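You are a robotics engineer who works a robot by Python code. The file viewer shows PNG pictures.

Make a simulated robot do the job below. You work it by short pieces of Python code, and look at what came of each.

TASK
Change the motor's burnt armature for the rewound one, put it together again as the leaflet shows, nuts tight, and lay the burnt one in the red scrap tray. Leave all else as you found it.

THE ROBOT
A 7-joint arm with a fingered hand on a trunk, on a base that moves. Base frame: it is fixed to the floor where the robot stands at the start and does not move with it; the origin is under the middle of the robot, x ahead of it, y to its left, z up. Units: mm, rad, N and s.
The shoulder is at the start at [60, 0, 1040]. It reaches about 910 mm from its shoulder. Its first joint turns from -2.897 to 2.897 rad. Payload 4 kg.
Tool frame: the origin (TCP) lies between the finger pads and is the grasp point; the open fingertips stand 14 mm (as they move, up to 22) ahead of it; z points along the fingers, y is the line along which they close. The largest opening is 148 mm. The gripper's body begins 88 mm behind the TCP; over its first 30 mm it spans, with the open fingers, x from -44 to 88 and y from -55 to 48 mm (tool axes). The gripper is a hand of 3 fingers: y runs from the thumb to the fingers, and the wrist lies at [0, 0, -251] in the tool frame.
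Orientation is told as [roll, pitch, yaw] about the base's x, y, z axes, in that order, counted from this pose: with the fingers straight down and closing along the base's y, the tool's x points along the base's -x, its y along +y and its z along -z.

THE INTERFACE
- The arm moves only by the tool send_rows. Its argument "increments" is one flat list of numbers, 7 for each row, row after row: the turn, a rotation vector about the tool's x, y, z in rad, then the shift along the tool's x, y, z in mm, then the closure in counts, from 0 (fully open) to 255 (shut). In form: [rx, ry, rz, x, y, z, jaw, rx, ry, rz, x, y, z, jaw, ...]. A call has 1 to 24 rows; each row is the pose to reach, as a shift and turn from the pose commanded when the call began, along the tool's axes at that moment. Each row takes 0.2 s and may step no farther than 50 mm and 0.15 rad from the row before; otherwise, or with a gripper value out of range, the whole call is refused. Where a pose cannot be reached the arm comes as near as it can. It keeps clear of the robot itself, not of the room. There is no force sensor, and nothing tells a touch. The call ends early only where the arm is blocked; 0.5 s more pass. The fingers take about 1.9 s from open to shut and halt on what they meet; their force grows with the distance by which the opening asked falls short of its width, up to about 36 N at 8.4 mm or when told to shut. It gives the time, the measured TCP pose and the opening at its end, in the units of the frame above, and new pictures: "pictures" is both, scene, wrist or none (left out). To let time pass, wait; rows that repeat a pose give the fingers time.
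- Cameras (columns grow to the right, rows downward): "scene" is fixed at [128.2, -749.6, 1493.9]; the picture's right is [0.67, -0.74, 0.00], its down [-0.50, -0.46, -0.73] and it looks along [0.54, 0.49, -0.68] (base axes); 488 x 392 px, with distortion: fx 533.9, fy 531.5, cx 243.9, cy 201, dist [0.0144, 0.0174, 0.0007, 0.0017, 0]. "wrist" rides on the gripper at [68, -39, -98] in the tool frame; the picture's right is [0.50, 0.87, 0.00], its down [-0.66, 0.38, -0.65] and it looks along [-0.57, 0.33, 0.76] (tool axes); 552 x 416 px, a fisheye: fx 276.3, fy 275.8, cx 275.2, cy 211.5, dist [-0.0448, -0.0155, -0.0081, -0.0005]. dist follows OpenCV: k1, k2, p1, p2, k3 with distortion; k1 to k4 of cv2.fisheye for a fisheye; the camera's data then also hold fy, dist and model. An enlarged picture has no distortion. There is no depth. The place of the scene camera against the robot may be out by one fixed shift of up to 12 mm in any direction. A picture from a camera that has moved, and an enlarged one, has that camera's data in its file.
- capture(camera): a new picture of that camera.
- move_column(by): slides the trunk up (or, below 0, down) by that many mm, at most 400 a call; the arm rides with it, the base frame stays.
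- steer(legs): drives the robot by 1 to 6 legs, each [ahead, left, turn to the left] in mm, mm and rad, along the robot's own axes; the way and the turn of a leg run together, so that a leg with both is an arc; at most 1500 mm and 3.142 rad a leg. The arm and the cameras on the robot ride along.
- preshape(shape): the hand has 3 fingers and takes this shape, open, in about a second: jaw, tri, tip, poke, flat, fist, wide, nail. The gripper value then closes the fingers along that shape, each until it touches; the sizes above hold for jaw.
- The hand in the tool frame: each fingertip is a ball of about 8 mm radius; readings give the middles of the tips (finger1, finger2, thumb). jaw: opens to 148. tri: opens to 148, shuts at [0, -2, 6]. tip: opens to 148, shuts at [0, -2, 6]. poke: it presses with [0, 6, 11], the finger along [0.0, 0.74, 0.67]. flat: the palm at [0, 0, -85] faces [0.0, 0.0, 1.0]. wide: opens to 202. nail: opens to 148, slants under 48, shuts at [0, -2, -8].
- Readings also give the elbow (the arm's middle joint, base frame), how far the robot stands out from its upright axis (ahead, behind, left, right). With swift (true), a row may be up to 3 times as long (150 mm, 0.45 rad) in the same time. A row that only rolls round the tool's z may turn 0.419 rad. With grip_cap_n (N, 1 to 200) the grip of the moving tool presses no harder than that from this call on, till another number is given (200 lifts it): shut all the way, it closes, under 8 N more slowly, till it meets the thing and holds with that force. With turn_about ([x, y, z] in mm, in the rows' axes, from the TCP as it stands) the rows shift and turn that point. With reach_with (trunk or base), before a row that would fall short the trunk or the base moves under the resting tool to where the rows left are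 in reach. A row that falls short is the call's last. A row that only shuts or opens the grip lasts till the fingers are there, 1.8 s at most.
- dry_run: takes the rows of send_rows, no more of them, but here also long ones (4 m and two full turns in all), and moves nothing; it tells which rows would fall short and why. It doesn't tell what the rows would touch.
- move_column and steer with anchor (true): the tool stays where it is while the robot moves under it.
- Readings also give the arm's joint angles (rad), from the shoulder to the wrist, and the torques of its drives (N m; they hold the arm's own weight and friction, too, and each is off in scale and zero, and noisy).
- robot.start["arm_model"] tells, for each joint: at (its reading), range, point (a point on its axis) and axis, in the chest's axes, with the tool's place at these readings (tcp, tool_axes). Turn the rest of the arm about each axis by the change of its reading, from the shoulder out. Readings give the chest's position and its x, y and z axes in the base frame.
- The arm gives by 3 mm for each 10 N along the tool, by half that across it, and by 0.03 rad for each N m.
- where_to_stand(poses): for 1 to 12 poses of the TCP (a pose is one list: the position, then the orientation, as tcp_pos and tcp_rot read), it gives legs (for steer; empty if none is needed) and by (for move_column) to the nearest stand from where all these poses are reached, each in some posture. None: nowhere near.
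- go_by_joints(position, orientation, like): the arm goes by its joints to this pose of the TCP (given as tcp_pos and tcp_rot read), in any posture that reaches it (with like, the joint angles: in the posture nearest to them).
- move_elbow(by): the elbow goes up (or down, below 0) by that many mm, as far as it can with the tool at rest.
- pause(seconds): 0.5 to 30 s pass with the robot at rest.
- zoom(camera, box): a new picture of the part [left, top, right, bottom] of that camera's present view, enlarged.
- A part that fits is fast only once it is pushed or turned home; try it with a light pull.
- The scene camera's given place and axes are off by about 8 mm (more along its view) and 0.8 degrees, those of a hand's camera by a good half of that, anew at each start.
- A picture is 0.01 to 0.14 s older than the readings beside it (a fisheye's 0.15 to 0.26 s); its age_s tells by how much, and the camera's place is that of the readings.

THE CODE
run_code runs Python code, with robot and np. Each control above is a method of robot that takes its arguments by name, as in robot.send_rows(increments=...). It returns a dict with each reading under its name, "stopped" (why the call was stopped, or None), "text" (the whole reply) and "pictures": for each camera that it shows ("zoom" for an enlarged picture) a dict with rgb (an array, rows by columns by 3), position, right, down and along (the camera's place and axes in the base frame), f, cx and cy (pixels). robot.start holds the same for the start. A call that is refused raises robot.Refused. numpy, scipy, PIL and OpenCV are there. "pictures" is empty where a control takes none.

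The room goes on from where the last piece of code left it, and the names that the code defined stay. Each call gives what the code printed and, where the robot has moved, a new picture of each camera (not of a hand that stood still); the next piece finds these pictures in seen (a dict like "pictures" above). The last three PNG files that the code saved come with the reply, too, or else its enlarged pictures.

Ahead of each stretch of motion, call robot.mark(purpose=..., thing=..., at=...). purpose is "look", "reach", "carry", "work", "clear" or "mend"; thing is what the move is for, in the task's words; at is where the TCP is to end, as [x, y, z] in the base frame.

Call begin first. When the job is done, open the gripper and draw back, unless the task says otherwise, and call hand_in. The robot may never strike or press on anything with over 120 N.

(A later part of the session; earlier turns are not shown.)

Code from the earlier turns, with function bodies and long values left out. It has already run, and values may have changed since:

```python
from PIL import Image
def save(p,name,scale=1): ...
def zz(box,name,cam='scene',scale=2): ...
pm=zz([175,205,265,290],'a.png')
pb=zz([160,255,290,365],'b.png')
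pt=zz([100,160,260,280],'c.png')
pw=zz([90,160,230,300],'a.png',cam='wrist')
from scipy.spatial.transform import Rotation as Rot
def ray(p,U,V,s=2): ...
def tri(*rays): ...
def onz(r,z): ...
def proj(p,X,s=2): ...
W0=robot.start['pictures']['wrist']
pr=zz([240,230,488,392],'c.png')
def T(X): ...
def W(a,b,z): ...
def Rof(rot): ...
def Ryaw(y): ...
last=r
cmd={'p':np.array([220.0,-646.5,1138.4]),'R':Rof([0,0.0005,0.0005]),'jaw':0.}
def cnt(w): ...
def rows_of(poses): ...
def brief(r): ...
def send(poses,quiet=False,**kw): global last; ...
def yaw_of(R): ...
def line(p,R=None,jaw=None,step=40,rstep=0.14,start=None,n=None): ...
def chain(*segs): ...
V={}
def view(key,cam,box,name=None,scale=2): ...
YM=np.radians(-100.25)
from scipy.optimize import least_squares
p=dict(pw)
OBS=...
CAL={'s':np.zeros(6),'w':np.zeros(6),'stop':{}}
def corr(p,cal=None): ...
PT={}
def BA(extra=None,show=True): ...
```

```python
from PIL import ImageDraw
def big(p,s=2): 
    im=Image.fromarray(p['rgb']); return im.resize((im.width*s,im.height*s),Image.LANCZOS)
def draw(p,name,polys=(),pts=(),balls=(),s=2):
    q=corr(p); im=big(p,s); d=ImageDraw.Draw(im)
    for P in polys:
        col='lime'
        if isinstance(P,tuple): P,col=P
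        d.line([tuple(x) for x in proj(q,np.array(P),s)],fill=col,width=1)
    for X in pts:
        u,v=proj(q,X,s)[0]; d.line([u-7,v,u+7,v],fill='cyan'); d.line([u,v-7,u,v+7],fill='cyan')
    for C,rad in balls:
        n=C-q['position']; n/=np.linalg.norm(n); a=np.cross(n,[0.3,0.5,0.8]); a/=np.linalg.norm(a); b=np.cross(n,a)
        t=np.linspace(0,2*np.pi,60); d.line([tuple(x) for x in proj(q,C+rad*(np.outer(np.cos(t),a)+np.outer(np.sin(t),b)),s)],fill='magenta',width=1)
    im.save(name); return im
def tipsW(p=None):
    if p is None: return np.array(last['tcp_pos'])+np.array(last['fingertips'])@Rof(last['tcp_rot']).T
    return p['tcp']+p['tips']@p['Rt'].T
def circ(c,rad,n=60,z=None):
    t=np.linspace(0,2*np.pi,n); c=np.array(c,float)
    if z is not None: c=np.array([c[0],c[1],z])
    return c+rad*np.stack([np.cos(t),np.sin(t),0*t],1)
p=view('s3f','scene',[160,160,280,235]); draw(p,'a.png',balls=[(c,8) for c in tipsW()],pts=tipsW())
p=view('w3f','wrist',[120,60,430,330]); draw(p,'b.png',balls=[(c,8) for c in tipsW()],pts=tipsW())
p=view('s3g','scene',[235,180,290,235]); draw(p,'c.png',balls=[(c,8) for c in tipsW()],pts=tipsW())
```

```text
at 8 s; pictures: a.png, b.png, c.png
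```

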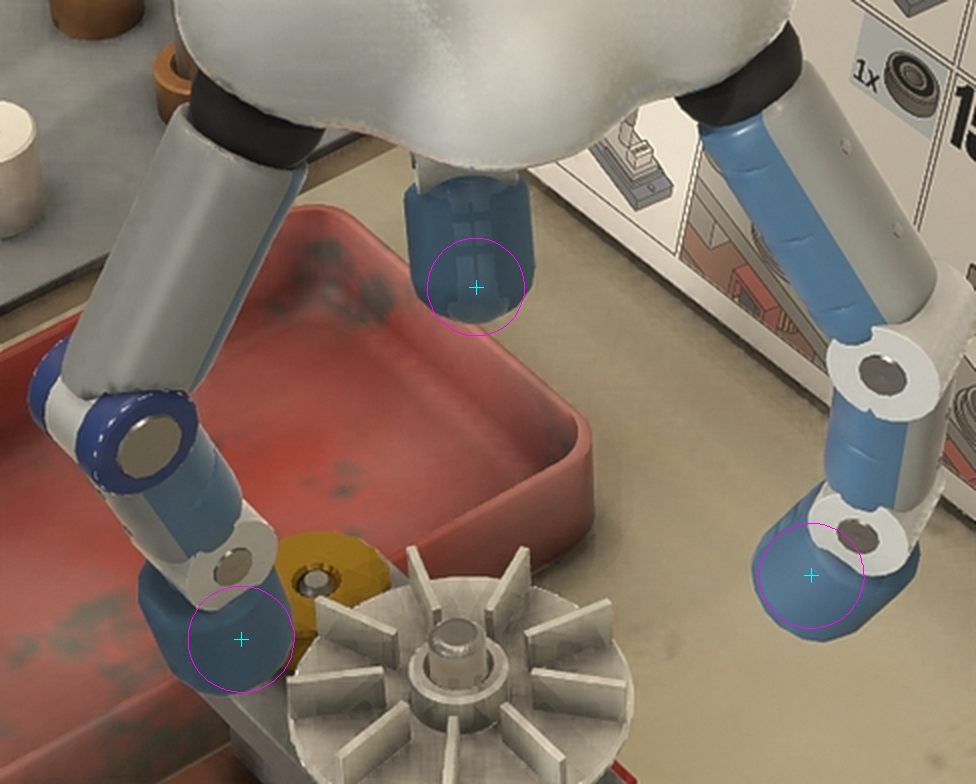

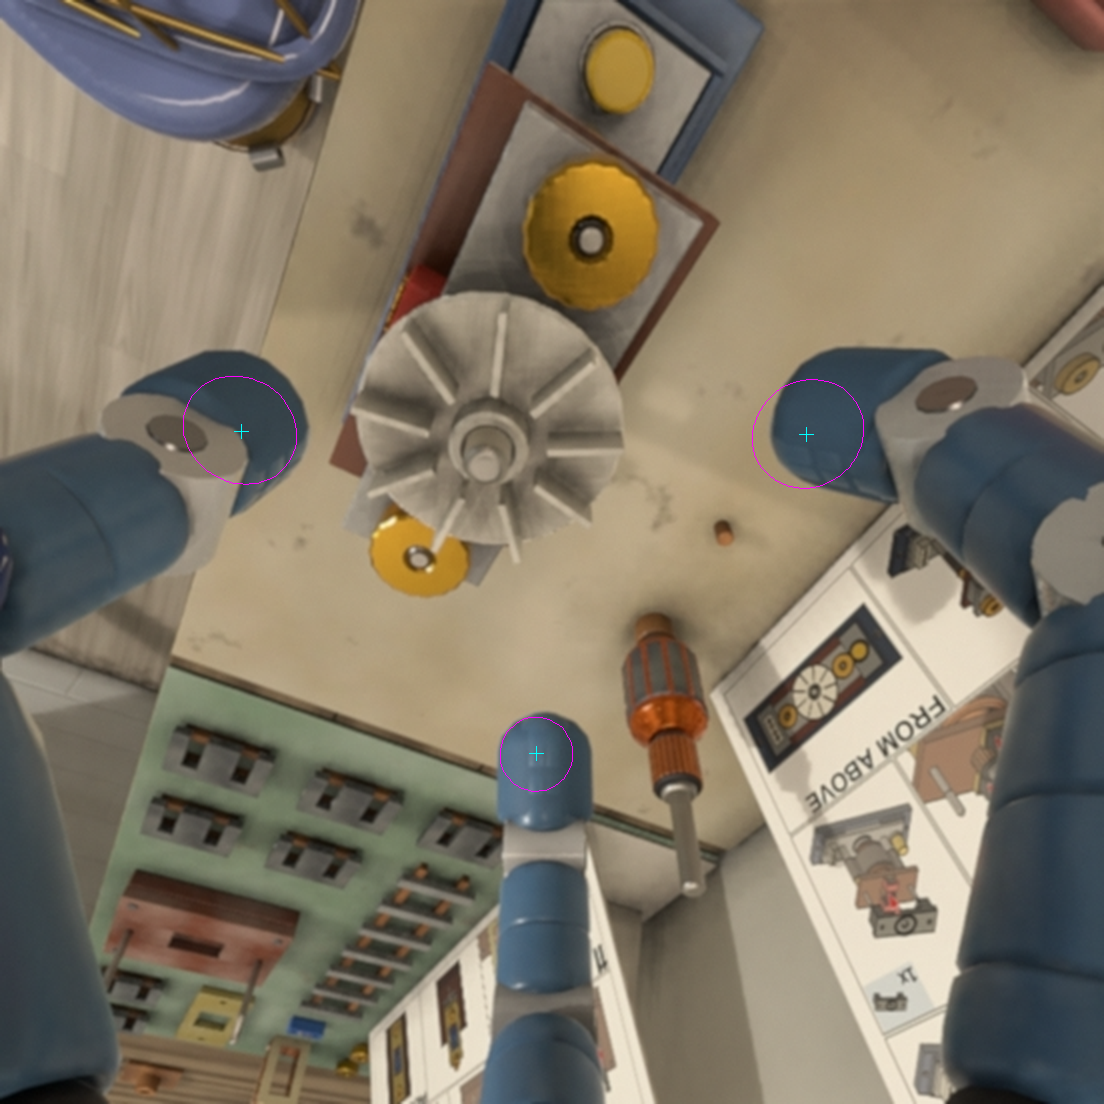

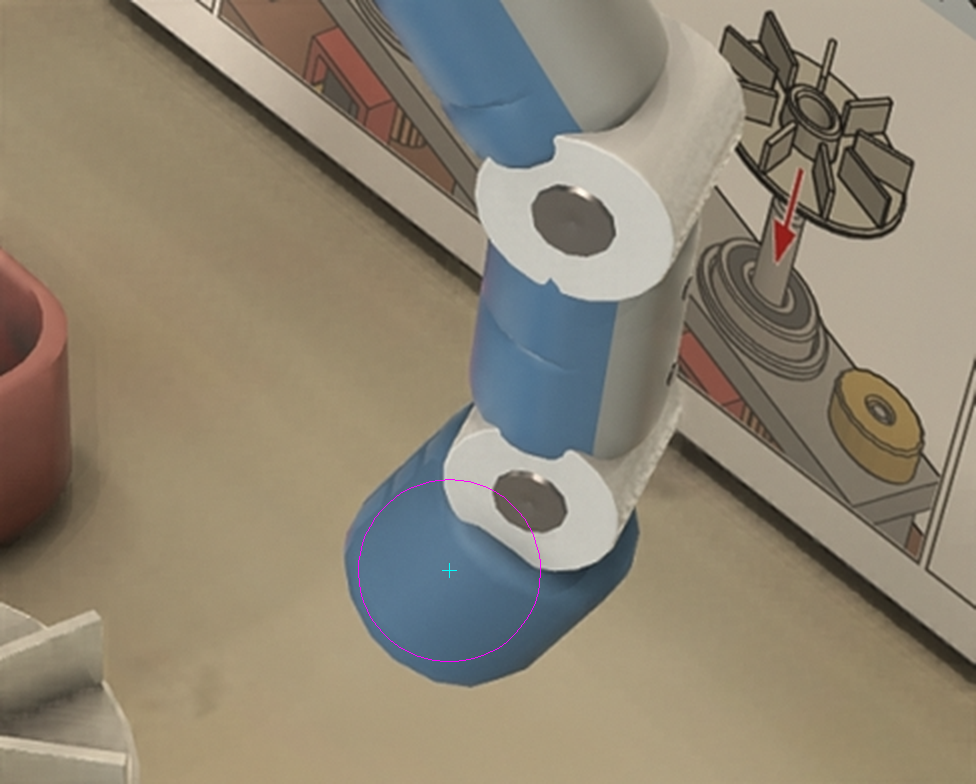

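```python
del OBS['w2a']['brFA'],OBS['w1a']['studB'],OBS['w1a']['plFA'],OBS['w2a']['plFB']
def toolpose(p,cal):
    e=cal['stop'].get(p['stop'],np.zeros(6)); return p['tcp']+e[3:],Rot.from_rotvec(e[:3]).as_matrix()@p['Rt']
nom=lambda rr:np.array([[0.866*rr,0.5*rr,6],[-0.866*rr,0.5*rr,6],[0,-rr,6]])
def extra(cal,P):
    out=[]
    p=V['w3f']; t,R=toolpose(p,cal); tp=t+nom(50.0)@R.T; u=proj(corr(p,cal),tp)
    out+=[(u[1,0]-545)/2.0,((u[0,0]+u[2,0])/2-540)/4.0]
    p=V['s3f']; u=proj(corr(p,cal),tp); out+=[(u[0,0]-470)/3.0]
    # ends of the tips, weakly: ball touches the far end of the outline
    out+=[(u[0,1]+49-324)/10,(u[1,1]+53-641)/10,(u[2,1]+53-695)/10]
    return out
BA(extra)
p=V['w3f']; draw(p,'b.png',balls=[(c,8) for c in tipsW()],pts=tipsW())
p=V['s3f']; draw(p,'a.png',balls=[(c,8) for c in tipsW()],pts=tipsW())
for k in V:
    p=V[k]
    if p['cam']=='wrist': print(k,p['Rt'].T@(p['position']-p['tcp']))
```

```text
scene [ 5.   8.4 -9.1 -6.5  6.  -4.5] sd [1.7 1.6 2.3 1.2 1.4 1.7] 
wrist [ 4.7  1.9  8.  -3.9  6.1 -1.2] sd [1.2 1.5 2.3 0.6 0.5 1.4]
0.0 [ 0.7  0.3 -0.6 -0.3 -0.4  0. ]
4.4 [-0.7 -0.   0.6 -0.1  0.3 -0.3]
6.8 [ 0.  -0.3 -2.  -0.4  0.2  0.9]
8.3 [ 0.1  0.4  2.4  1.1 -0.1 -0.4]
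pm {} mean 1.1
pb {'gFA': 2.3} mean 1.0
s1 {'arm': 3.2} mean 1.3
w1a {'brFA': 2.1, 'gFA': 2.8} mean 1.1
w1b {'arm': 2.5} mean 0.9
w2a {'rivB': 2.3, 'brFB': 3.8} mean 1.2
w2b {} mean 0.7
w3a {'rivB': 3.1, 'gFB': 2.1, 'brFB': 3.2} mean 1.4
pw {'studB': 2.2, 'shaft': 3.8, 'gFA': 4.3} mean 1.5
arm [ 575.7 -544.4  980.2]
br1 [ 438.1 -456.6  862.9]
br2 [ 446.1 -457.9  862.8]
brBA [ 463.6 -448.2  961.7]
brFA [ 425.  -441.9  961.9]
brFB [ 442.5 -339.6  961.4]
gBA [ 461.1 -476.2  854.5]
gFA [ 414.6 -464.5  848.4]
gFB [ 440.4 -315.8  849.4]
h1 [ 431.1 -455.5  862.5]
h2 [ 452.7 -459.2  862.4]
pBL [ 647.2 -475.4  859.8]
pBR [ 635.2 -564.2  858.7]
pTL [ 655.3 -476.5  892.9]
pTR [ 642.4 -565.8  892.9]
peg [ 579.8 -476.8  839.3]
plBA [ 472.7 -450.3  936.8]
plFA [ 415.  -439.7  936.1]
plFB [ 432.7 -338.3  935.9]
pnA [ 641.9 -540.2  876.2]
pnB [ 647.7 -501.2  876.2]
prA [ 638.7 -562.4  876.2]
prB [ 650.8 -479.   876.1]
rivA [ 438.1 -480.4  840. ]
rivB [ 467.1 -308.1  840.1]
shaft [ 452.7 -393.9  995.4]
studA [ 445.8 -434.3  976. ]
studB [ 459.7 -353.7  976.1]
w1a [ 66.8 -39.7 -96.5]
w1b [ 66.8 -39.7 -96.5]
w2a [ 68.7 -39.  -97.3]
w2b [ 68.7 -39.  -97.3]
w3a [ 69.1 -40.1 -97.3]
pw [ 68.7 -38.4 -97.9]
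w3f [ 69.1 -40.1 -97.3]
at 8 s; pictures: b.png, a.png
```

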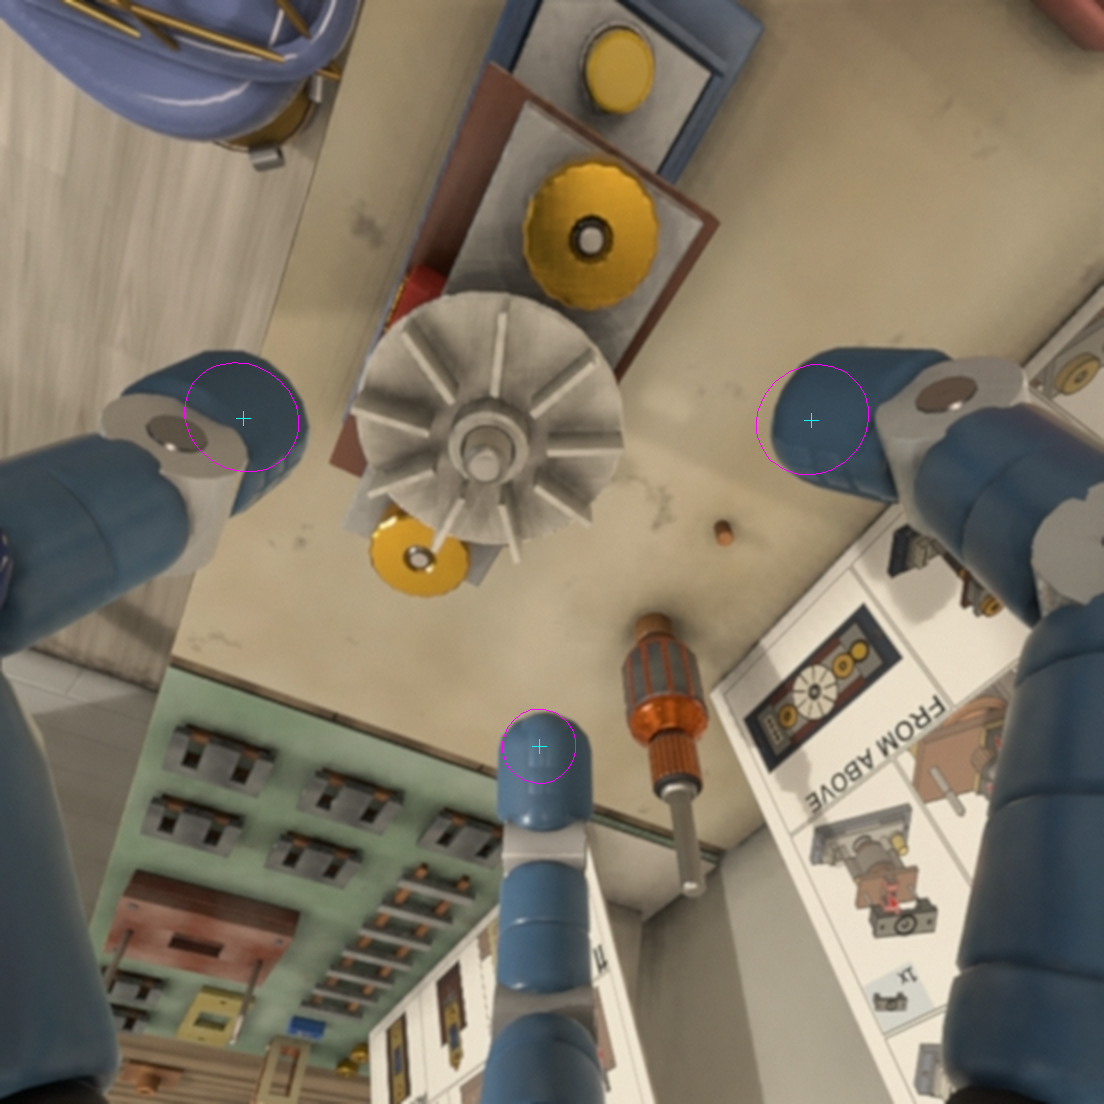

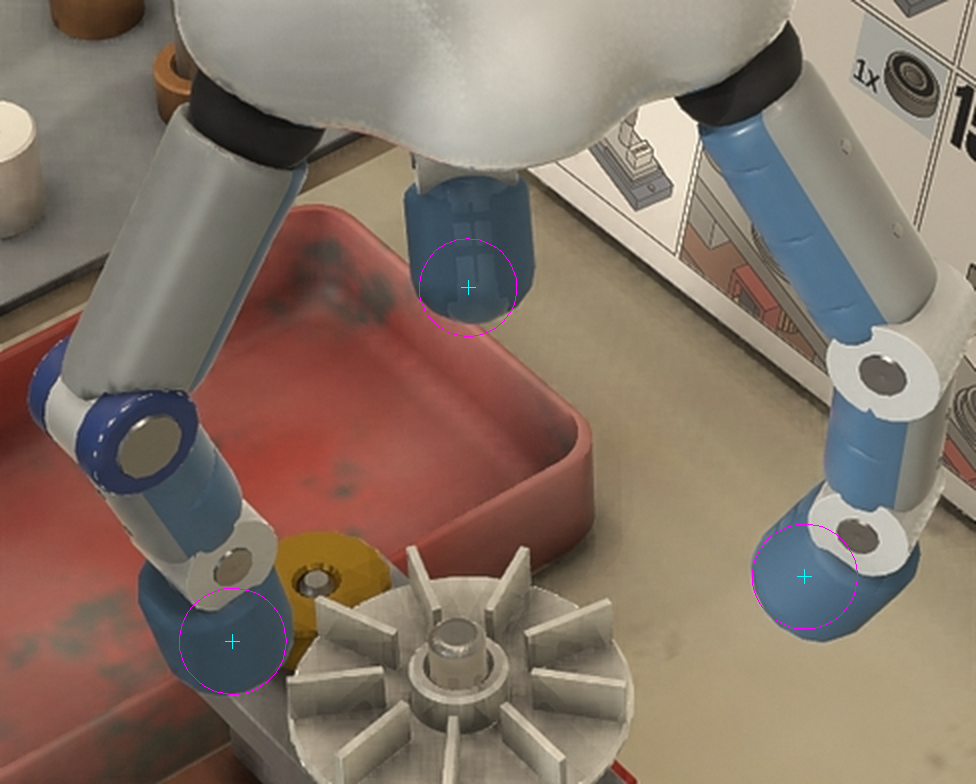

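```python
np.set_printoptions(precision=4)
for k,p in [('start',W0),('seen',seen['wrist'])]:
    print(k,np.array([p['right'],p['down'],p['along']]),p['position'])
Wn=seen['wrist']; A=np.array([Wn['right'],Wn['down'],Wn['along']]); print(A@cmd['R']); print(A@Rof(last['tcp_rot']))
np.set_printoptions(precision=1)
p=view('s3m','scene',[180,205,260,280]); 
q=view('w3m','wrist',[190,40,320,210])
C=np.array([452.7,-394.0,0])
polys=[circ(C,28,z=976),(circ(C,28,z=986),'red'),circ(PT['studA'],13,z=974.5),circ(PT['studB'],13,z=974.5),(circ(PT['studA'],13,z=962),'red')]
draw(p,'a.png',polys=polys); draw(q,'b.png',polys=polys); draw(V['w1a'],'c.png',polys=polys)
```

```text
start [[-0.5002  0.8659 -0.0006]
 [ 0.6557  0.3792  0.6528]
 [ 0.5656  0.3262 -0.7575]] [ 128.6 -375.2 1136.2]
seen [[ 0.941   0.3385 -0.0022]
 [ 0.2582 -0.7136  0.6513]
 [ 0.2188 -0.6134 -0.7589]] [ 437.1 -320.2 1122.6]
[[ 0.5005  0.8657  0.0022]
 [-0.6563  0.3811 -0.6513]
 [-0.5647  0.3245  0.7589]]
[[ 0.5034  0.8641 -0.0013]
 [-0.655   0.3806 -0.6528]
 [-0.5636  0.3294  0.7576]]
at 8 s; pictures: a.png, b.png, c.png
```

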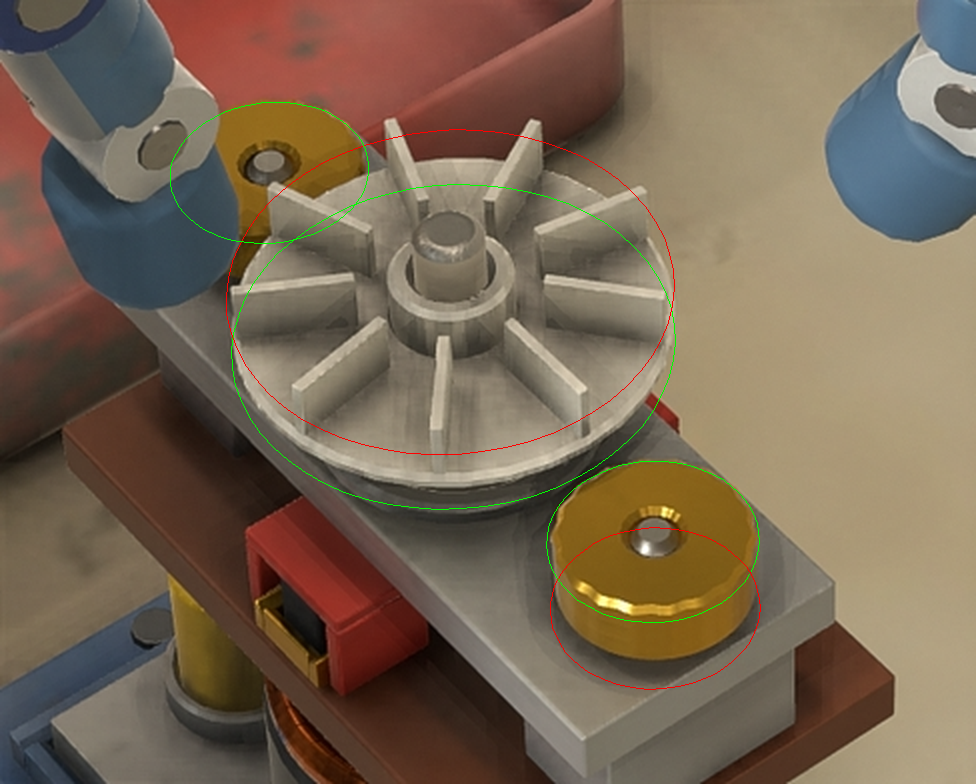

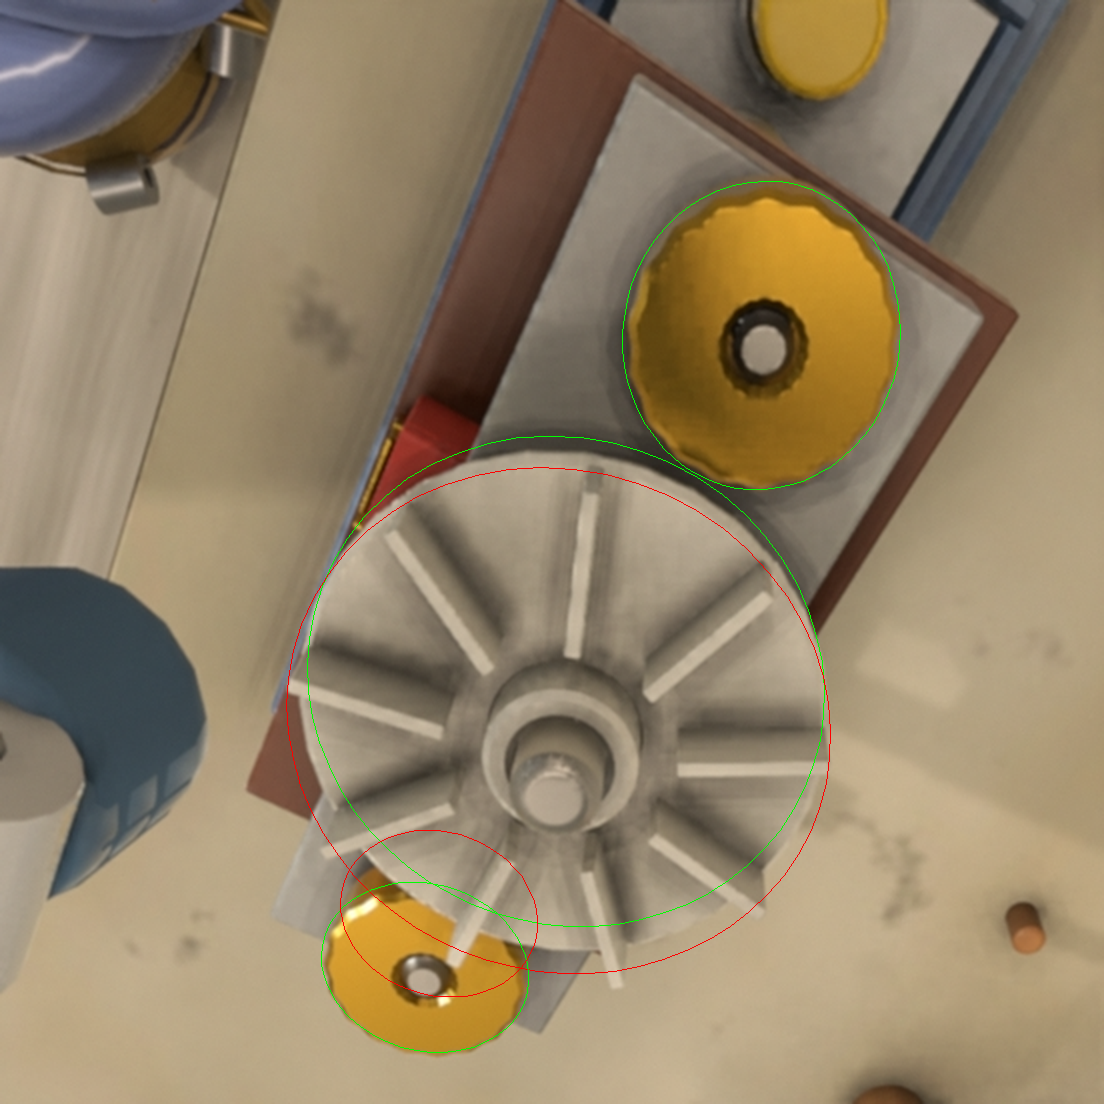

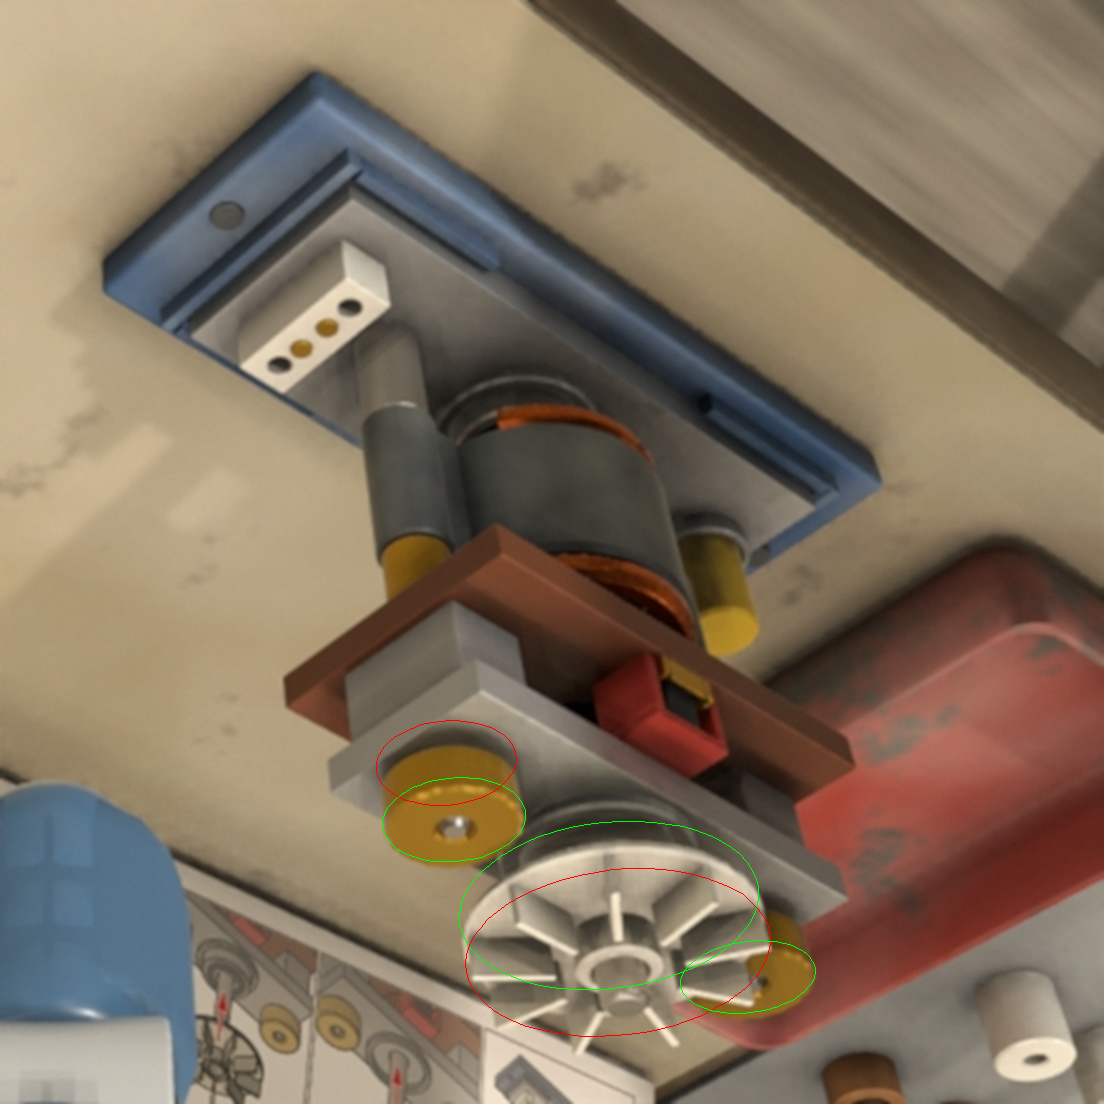

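```python
def cr(key,U,Vv): return ray(corr(V[key]),U,Vv)
A=np.array([onz(cr('w3m',*u),989) for u in [(590,494),(770,596),(825,769),(762,913),(617,987),(452,965),(323,852),(290,686),(390,533)]])
c=A.mean(0); print(c,np.linalg.norm(A-c,axis=1),np.degrees(np.arctan2(*(A-c)[:,1::-1].T))%40)
A=np.array([onz(cr('s3m',*u),989) for u in [(390,121),(538,122),(644,188),(664,294),(582,388),(436,428),(296,390),(233,290),(272,184)]])
c=A.mean(0); print(c,np.linalg.norm(A-c,axis=1),np.degrees(np.arctan2(*(A-c)[:,1::-1].T))%40)
up=np.array([0,0,1.])
print('peg base',[tri(cr(k,*u),(PT['peg'],up)) for k,u in [('s1',(240,464)),('w1b',(913,381)),('w2b',(647,151))]])
print('leaflet corner',tri(cr('s1',869,597),cr('w1b',267,355),cr('w3a',698,1008)))
print('stain',tri(cr('pb',312,558),cr('w2a',246,440),cr('w3a',254,412),cr('pw',690,240),cr('w1a',608,182)))
M=np.array([452.7,-394.0,0]); d=PT['studB']-PT['studA']; d[2]=0; print(np.linalg.norm(d)); e2=d/np.linalg.norm(d); e1=np.array([e2[1],-e2[0],0]); print(np.degrees(np.arctan2(e1[1],e1[0])))
for n in PT: print(n,T(PT[n]))
for n,r_ in [('leaflet L',cr('pt',722,55)),('table R back',cr('pr',970,515)),('table R',cr('pr',690,783)),('front edge',cr('pb',2,352)),('front edge2',cr('pb',358,783)),('tray fl',cr('pt',128,440)),('tray fr',cr('pt',315,630)),('tray br',cr('pt',810,360))]:
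    print(n,T(onz(r_,829)))
```

```text
[ 452.9 -394.5  989. ] [27.6 27.7 27.3 27.4 27.6 27.7 27.5 27.4 27.6] [20.2 20.  19.9 20.8 20.1 20.3 20.  20.4 20.1]
[ 453.6 -393.4  989. ] [27.1 27.3 27.4 27.2 26.9 27.4 27.7 27.2 27.3] [20.6 19.7 20.7 20.6 20.5 20.2 20.9 20.3 19.9]
peg base [(array([ 579.9, -476.9,  828.4]), array([0.1, 0.1])), (array([ 579.9, -476.9,  829.1]), array([0.2, 0.2])), (array([ 579.9, -476.7,  829.4]), array([0.1, 0.1]))]
leaflet corner (array([ 627. , -577.1,  830.5]), array([0.1, 0.4, 0.3]))
stain (array([ 397.1, -406.1,  827.5]), array([0.7, 0.6, 0.5, 0.2, 0.2]))
81.76633621401493
-9.786766206845272
arm [ 146.8 -127.3  980.2]
br1 [ -3.7 -64.2 862.9]
br2 [  4.3 -64.1 862.8]
brBA [ 20.  -51.6 961.7]
brFA [-19.1 -51.9 961.9]
brFB [-19.3  51.9 961.4]
gBA [ 22.3 -79.5 854.5]
gFA [-25.6 -75.9 848.4]
gFB [-25.5  75.  849.4]
h1 [-10.9 -64.3 862.5]
h2 [ 11.1 -64.2 862.4]
pBL [205.5 -47.1 859.8]
pBR [ 208.8 -136.7  858.7]
pTL [213.6 -46.9 892.9]
pTR [ 216.1 -137.1  892.9]
peg [139.4 -60.  839.3]
plBA [ 29.3 -52.  936.8]
plFA [-29.4 -51.4 936.1]
plFB [-29.2  51.5 935.9]
pnA [ 211.3 -112.   876.2]
pnB [210.4 -72.5 876.2]
prA [ 211.9 -134.3  876.2]
prB [209.7 -50.1 876.1]
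rivA [  0.3 -87.6 840. ]
rivB [ -0.4  87.1 840.1]
shaft [ -0.    0.1 995.4]
studA [  0.1 -40.9 976. ]
studB [  0.1  40.9 976.1]
leaflet L [194.6 270.1 829. ]
table R back [ 260.9 -277.6  829. ]
table R [ 102.1 -278.8  829. ]
front edge [-75.3  61.2 829. ]
front edge2 [-75.1 -68.  829. ]
tray fl [-38.3 237.7 829. ]
tray fr [-34.  143.5 829. ]
tray br [131.4 141.7 829. ]
at 8 s; pictures: none, as the robot has not moved
```

```python
ZT=829.0
YM=np.radians(-90-9.8); RM=Ryaw(YM)
robot.mark(purpose='reach',thing='fan',at=[453,-394,988])
path=chain(dict(p=[453,-394,1005],R=RM,jaw=cnt(72),n=2),dict(p=[453,-394,988],n=2))
path+=[(path[-1][0],RM,255)]
r=send(path,grip_cap_n=8)
def sv(key,X,half,name,cam):
    # enlarged picture round the point X, half = half size in mm
    full=robot.capture(camera=cam)['pictures'][cam]; full=dict(full); full.update(cam=cam,tcp=np.array(last['tcp_pos'],float),Rt=Rof(last['tcp_rot']),stop=last['clock'])
    q=corr(full); u,v=proj(q,np.array(X,float),1)[0]; h=half*full['f']/np.linalg.norm(np.array(X)-q['position'])
    H,Wd=full['rgb'].shape[:2]; hx=h*(1.245 if cam=='scene' else 1)
    return view(key,cam,[max(0,u-hx),max(0,v-h),min(Wd,u+hx),min(H,v+h)],name)
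def both(key,X,hs=55,hw=50):
    sv('s'+key,X,hs,'a.png','scene'); sv('w'+key,X,hw,'b.png','wrist')
both('4',[453,-394,982])
```

```text
t 10.9 stop None tcp [453.0, -393.8, 988.6] rot [-0.003, -0.001, -1.736] w 48.6 
 tips [[27.6, 14.3, 6.0], [-27.3, 15.9, 6.5], [-0.3, -31.9, 5.8]] 
 q [-2.138, -0.442, -2.218, 2.101, -0.482, 0.826, 0.38] tau [0.08, 13.38, 1.69, -3.33, -0.05, -0.02, 0.02] elbow [195.4, -430.0, 1433.9] 
 cmd [ 453. -394.  988.] err [0.  0.2 0.6]
at 11 s; pictures: scene, wrist, a.png, b.png
```

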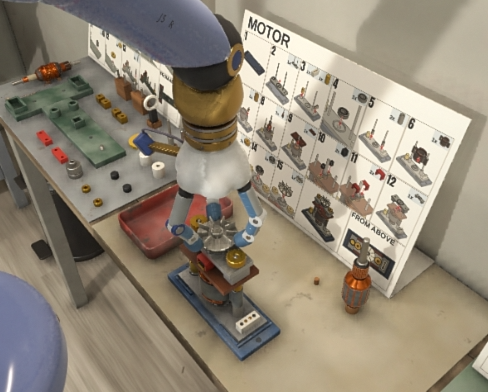

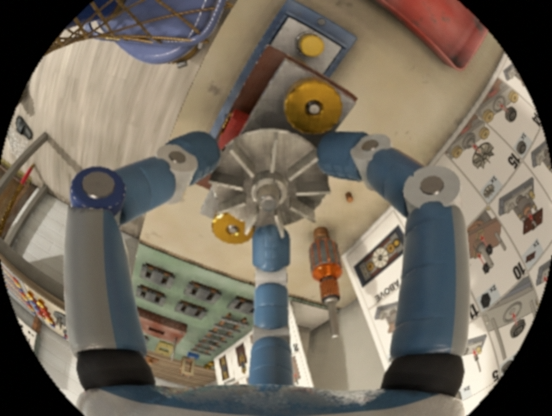

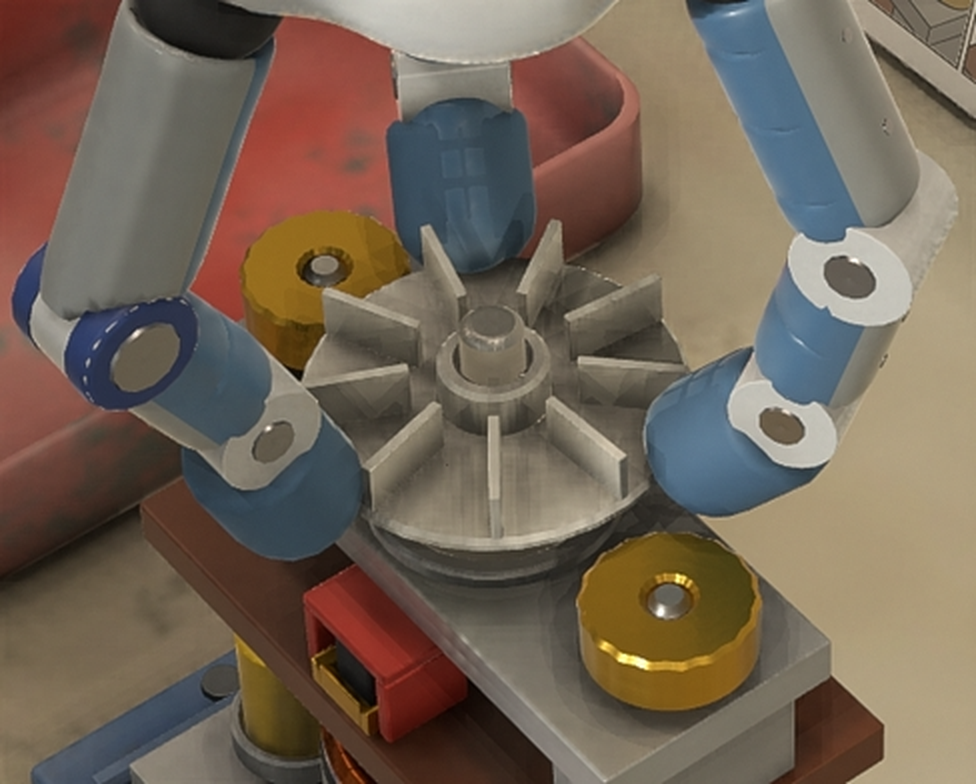

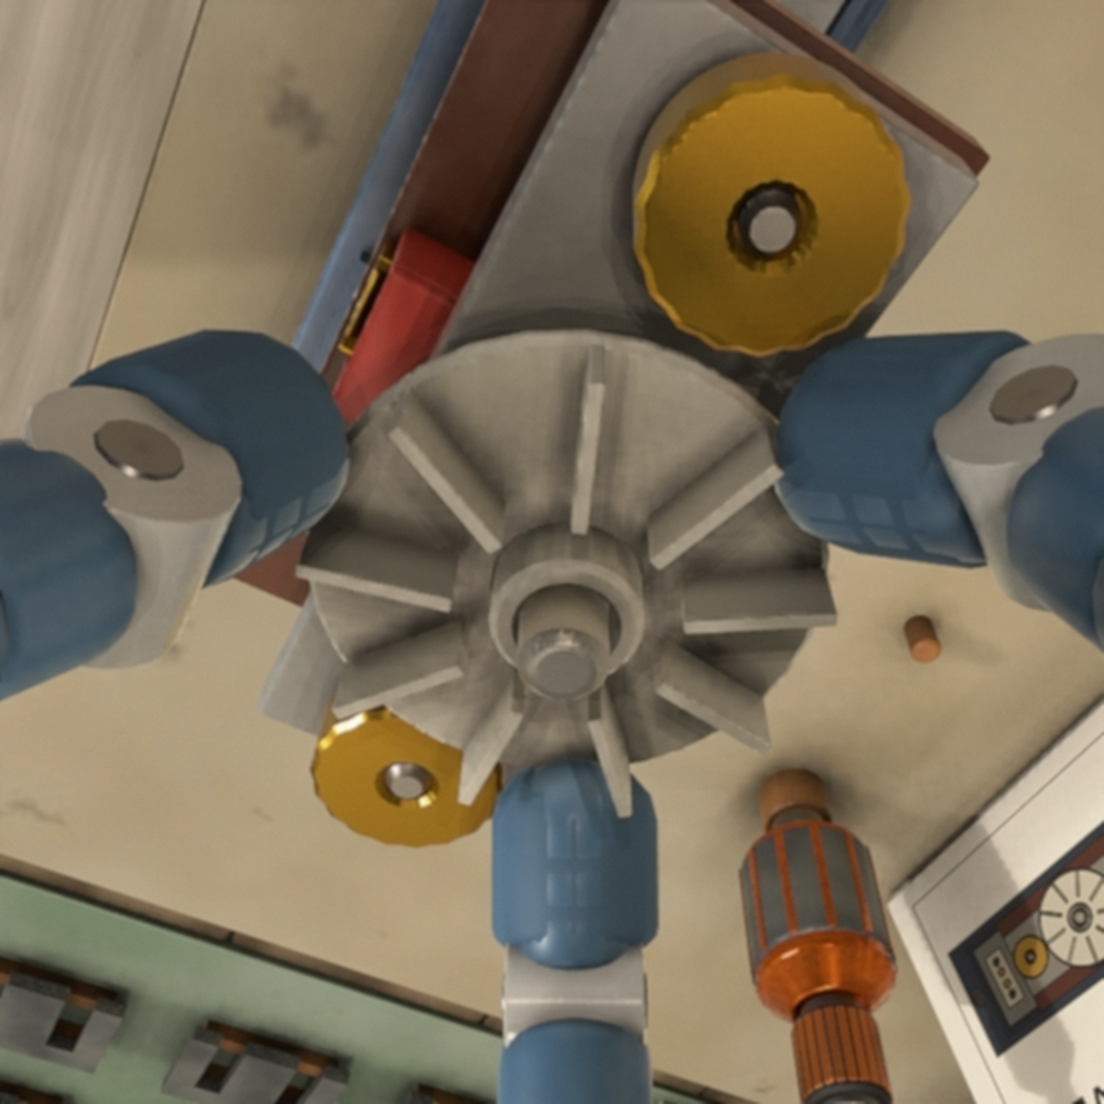

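```python
OBS['w4']=dict(studB=(771,230),studA=(406,782),shaft=(560,668),peg=(926,649),brFA=(261,711),plBB=(988,156),pnA=(1030,957))
robot.mark(purpose='carry',thing='fan',at=[453,-394,1020])
r=send(chain(dict(p=[453,-394,996],n=2),dict(p=[453,-394,1022],n=2)))
both('5',[453,-394,995],60,60)
```

```text
t 12.1 stop None tcp [453.9, -392.5, 1022.2] rot [-0.002, -0.001, -1.736] w 41.6 
 tips [[24.1, 12.7, 6.2], [-23.9, 12.9, 5.0], [-0.1, -26.1, 5.4]] 
 q [-2.068, -0.379, -2.143, 2.063, -0.407, 0.908, 0.319] tau [-0.8, 11.66, 1.02, -3.76, -0.14, 0.11, 0.07] elbow [180.3, -420.2, 1446.0] 
 cmd [ 453. -394. 1022.] err [0.9 1.5 0.2]
at 12 s; pictures: scene, wrist, a.png, b.png
```

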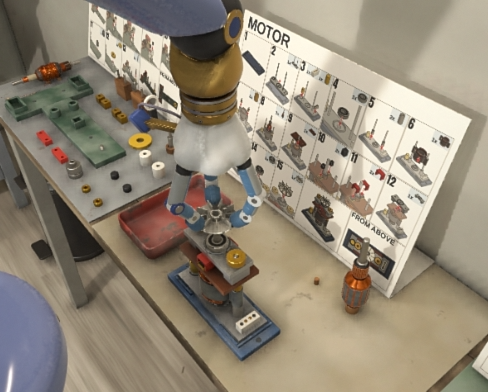

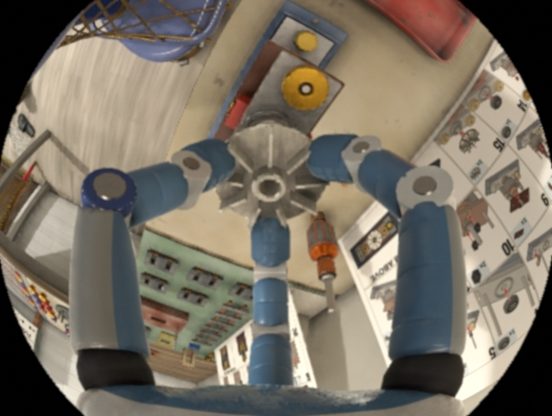

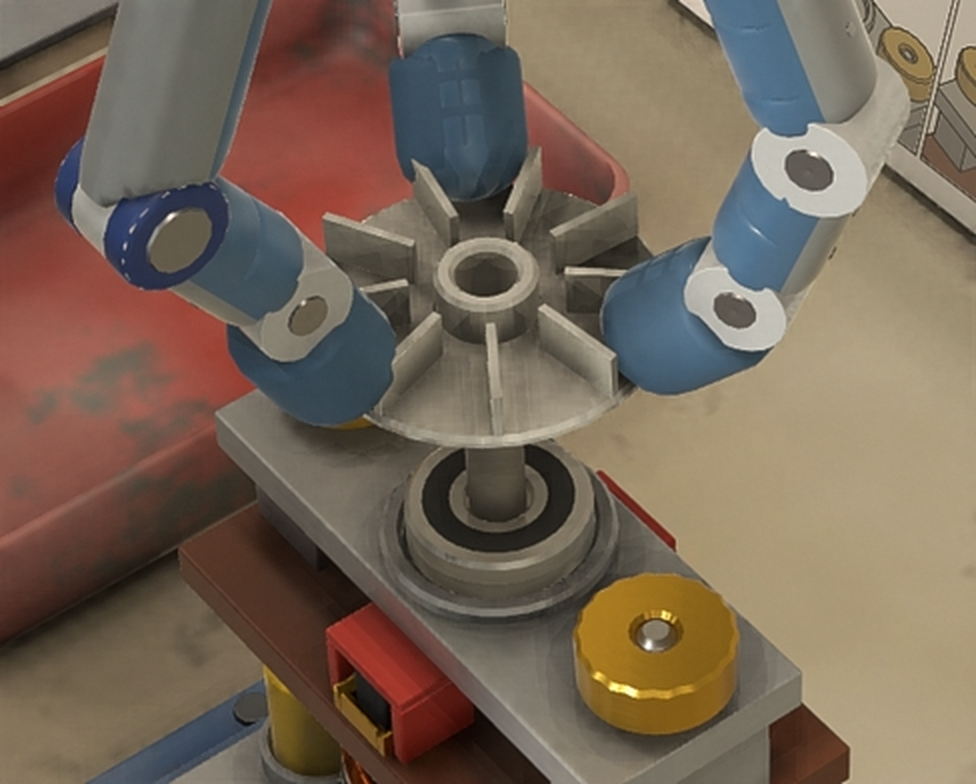

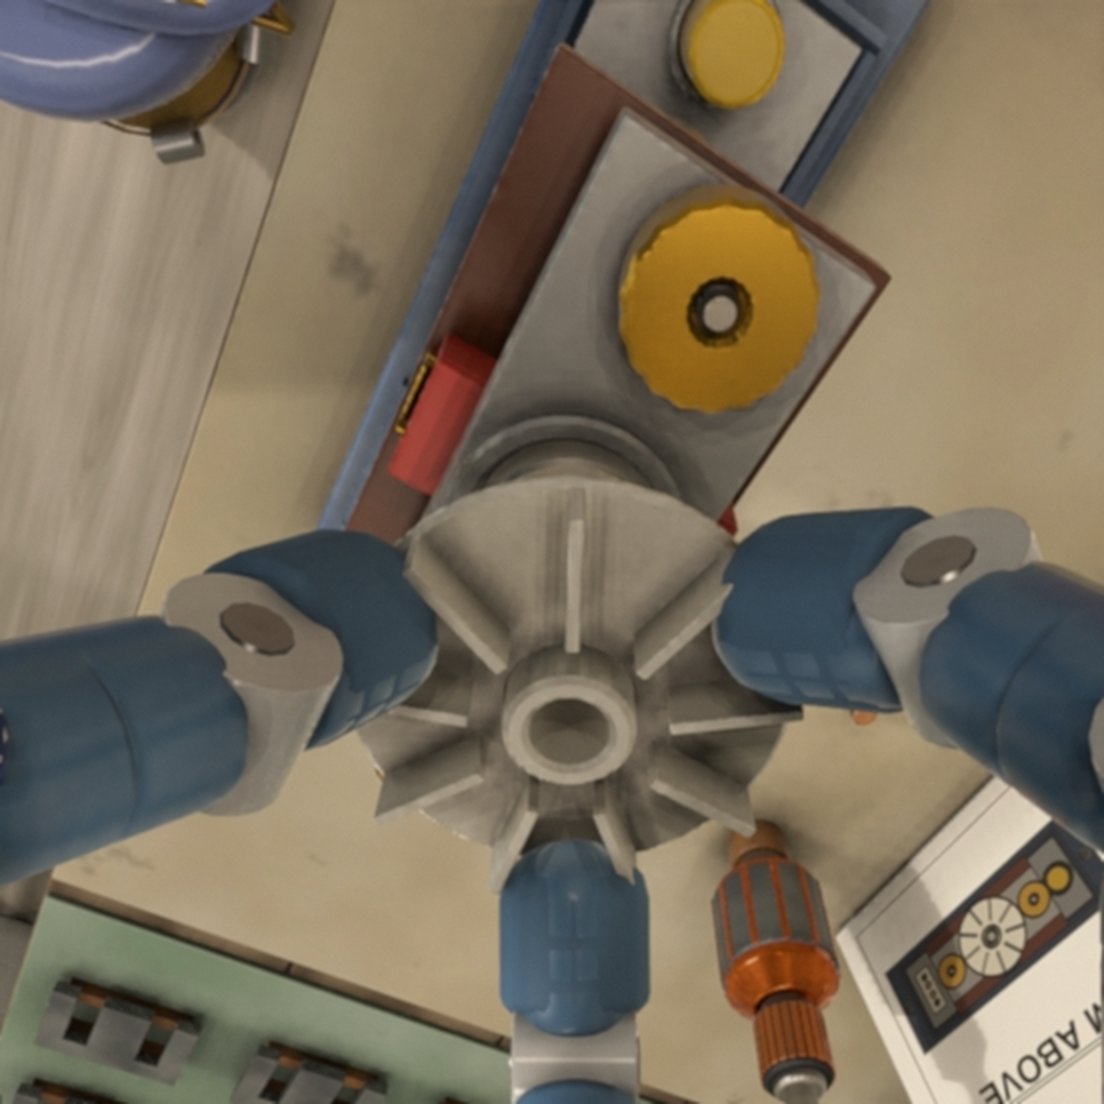

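```python
OBS['w5']=dict(studB=(719,314),plFB=(560,47),plBB=(889,277),brFB=(622,112),brBB=(873,281),gBB=(863,46),pnA=(952,972),pnB=(1034,899))
BA(extra,show=False)
print(tri(cr('s5',487,272),cr('w5',569,731)))
bl_w=[(577,523),(726,584),(802,715),(754,833),(632,876),(497,889),(376,816),(409,572)]
bl_s=[(326,216),(416,161),(540,149),(635,195),None,(612,353),(494,399),None]
for a,b in zip(bl_w,bl_s):
    if b: print(tri(cr('w5',*a),cr('s5',*b)))
for n in ['shaft','studA','studB','peg','arm','brFB','plFB']: print(n,PT[n])
```

```text
scene [ 6.1  8.2 -7.6 -6.5  5.3 -4.9] sd [1.7 1.5 2.2 1.2 1.4 1.7] 
wrist [ 3.2  1.5  6.9 -3.7  5.8 -0.8] sd [1.1 1.4 2.2 0.6 0.5 1.4]
0.0 [ 0.6  0.1 -0.7 -0.2 -0.4  0.2]
4.4 [-0.7 -0.2  0.7 -0.1  0.3 -0.2]
6.8 [ 0.4  0.2 -1.9 -0.6  0.3  1. ]
8.3 [ 1.   0.8  3.5  0.6 -0.  -0.1]
10.9 [-0.8 -1.8  0.2 -0.1 -0.1  0.3]
12.1 [-0.3  0.5 -0.5  0.4 -0.1 -2.7]
(array([ 454.2, -392.3, 1018.6]), array([0.6, 0.6]))
(array([ 445.9, -366.7, 1020.5]), array([0.2, 0.2]))
(array([ 463.2, -368.2, 1020.1]), array([0.8, 0.8]))
(array([ 478.3, -380.4, 1019.6]), array([0.7, 0.7]))
(array([ 480.7, -398.4, 1019.5]), array([0.5, 0.5]))
(array([ 453.4, -418.8, 1019.5]), array([0.5, 0.5]))
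(array([ 435.6, -412. , 1019.2]), array([0.3, 0.3]))
shaft [ 452.6 -393.5  995.5]
studA [ 445.4 -433.9  976. ]
studB [ 459.1 -353.5  976.4]
peg [ 579.5 -476.1  839.3]
arm [ 575.5 -543.9  980.2]
brFB [ 441.7 -339.4  961.8]
plFB [ 432.  -338.   936.3]
at 12 s; pictures: none, as the robot has not moved
```

```python
for k in ['w4','w5']:
    p=V[k]; print(k,p['Rt'].T@(p['position']-p['tcp']),p['position']-p['cmdp'])
def pin(key,U,Vv,az,side):
    p=V[key]; o,d=cr(key,U,Vv); t=p['tcp'];R=p['Rt']; o=R.T@(o-t); d=R.T@d
    er=np.array([np.cos(az),np.sin(az),0]); el=np.array([-er[1],er[0],0]); sg=np.sign(o@el)
    X=o+d*(sg*side-o@el)/(d@el); return X@er,X[2]
f1,f2,th=np.radians([30,150,270])
for key,L in [('s5',[(809,169,f2,10.5),(735,311,f2,9.5),(176,240,th,11.5),(307,315,th,9.5)]),('w5',[(938,559,f1,9.5),(256,629,th,9.5)]),('s3f',[(883,374,f2,10.5),(858,536,f2,9.5),(149,445,th,11.5),(232,566,th,9.5)]),('w3f',[(947,394,f1,9.5),(176,433,th,9.5)])]:
    print(key,[np.round(pin(key,*l),1) for l in L])
C=np.array([452.7,-393.6,0])
p=view('s5b','scene',[195,225,240,262])
draw(p,'a.png',polys=[circ(C,14,z=972),(circ(C,14,z=965),'red'),(circ(C,17.5,z=965),'cyan'),(circ(C,17.5,z=962),'yellow')])
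```

```text
w4 [ 69.9 -39.2 -97.3] [-26.9  75.6  97.9]
w5 [ 67.8 -39.5 -97.8] [-26.7  74.9  98. ]
s5 [array([ 55.9, -45.8]), array([ 44.4, -13.2]), array([ 57.5, -47.2]), array([ 37. , -18.6])]
w5 [array([ 43.4, -12.1]), array([ 35.6, -16.4])]
s3f [array([ 64.9, -50.7]), array([ 61.5, -16.5]), array([ 67.1, -52.5]), array([ 55.1, -20. ])]
w3f [array([ 62. , -16.5]), array([ 53.4, -17.9])]
at 12 s; pictures: a.png
```

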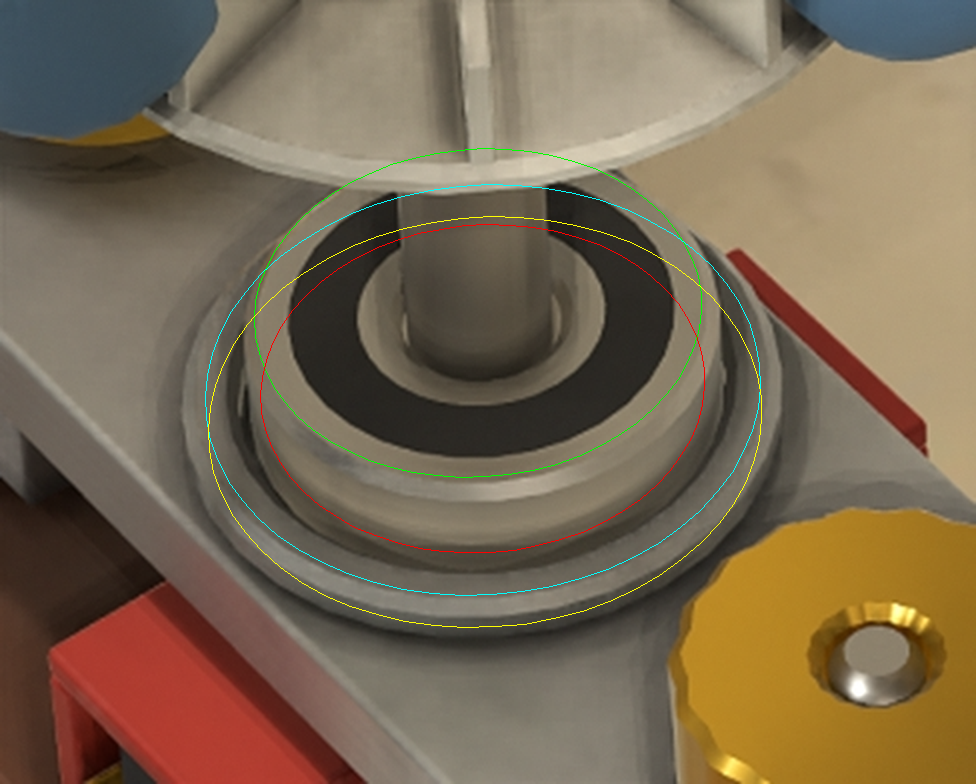

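```python
old=V['w5']
new=sv('w5n',[453,-394,995],60,'b.png','wrist')
print(old['age_s'],new['age_s'],old['position'],new['position'],old['f'],new['f'],old['cx'],new['cx'],old['cy'],new['cy'])
draw(dict(new,stop=-1),'b.png',pts=[PT[n] for n in OBS['w5']])
```

```text
0.172 0.172 [ 426.3 -319.1 1120. ] [ 426.3 -319.1 1120. ] 525.5 515.8 295.5 298.1 410.3 401.5
at 12 s; pictures: b.png
```

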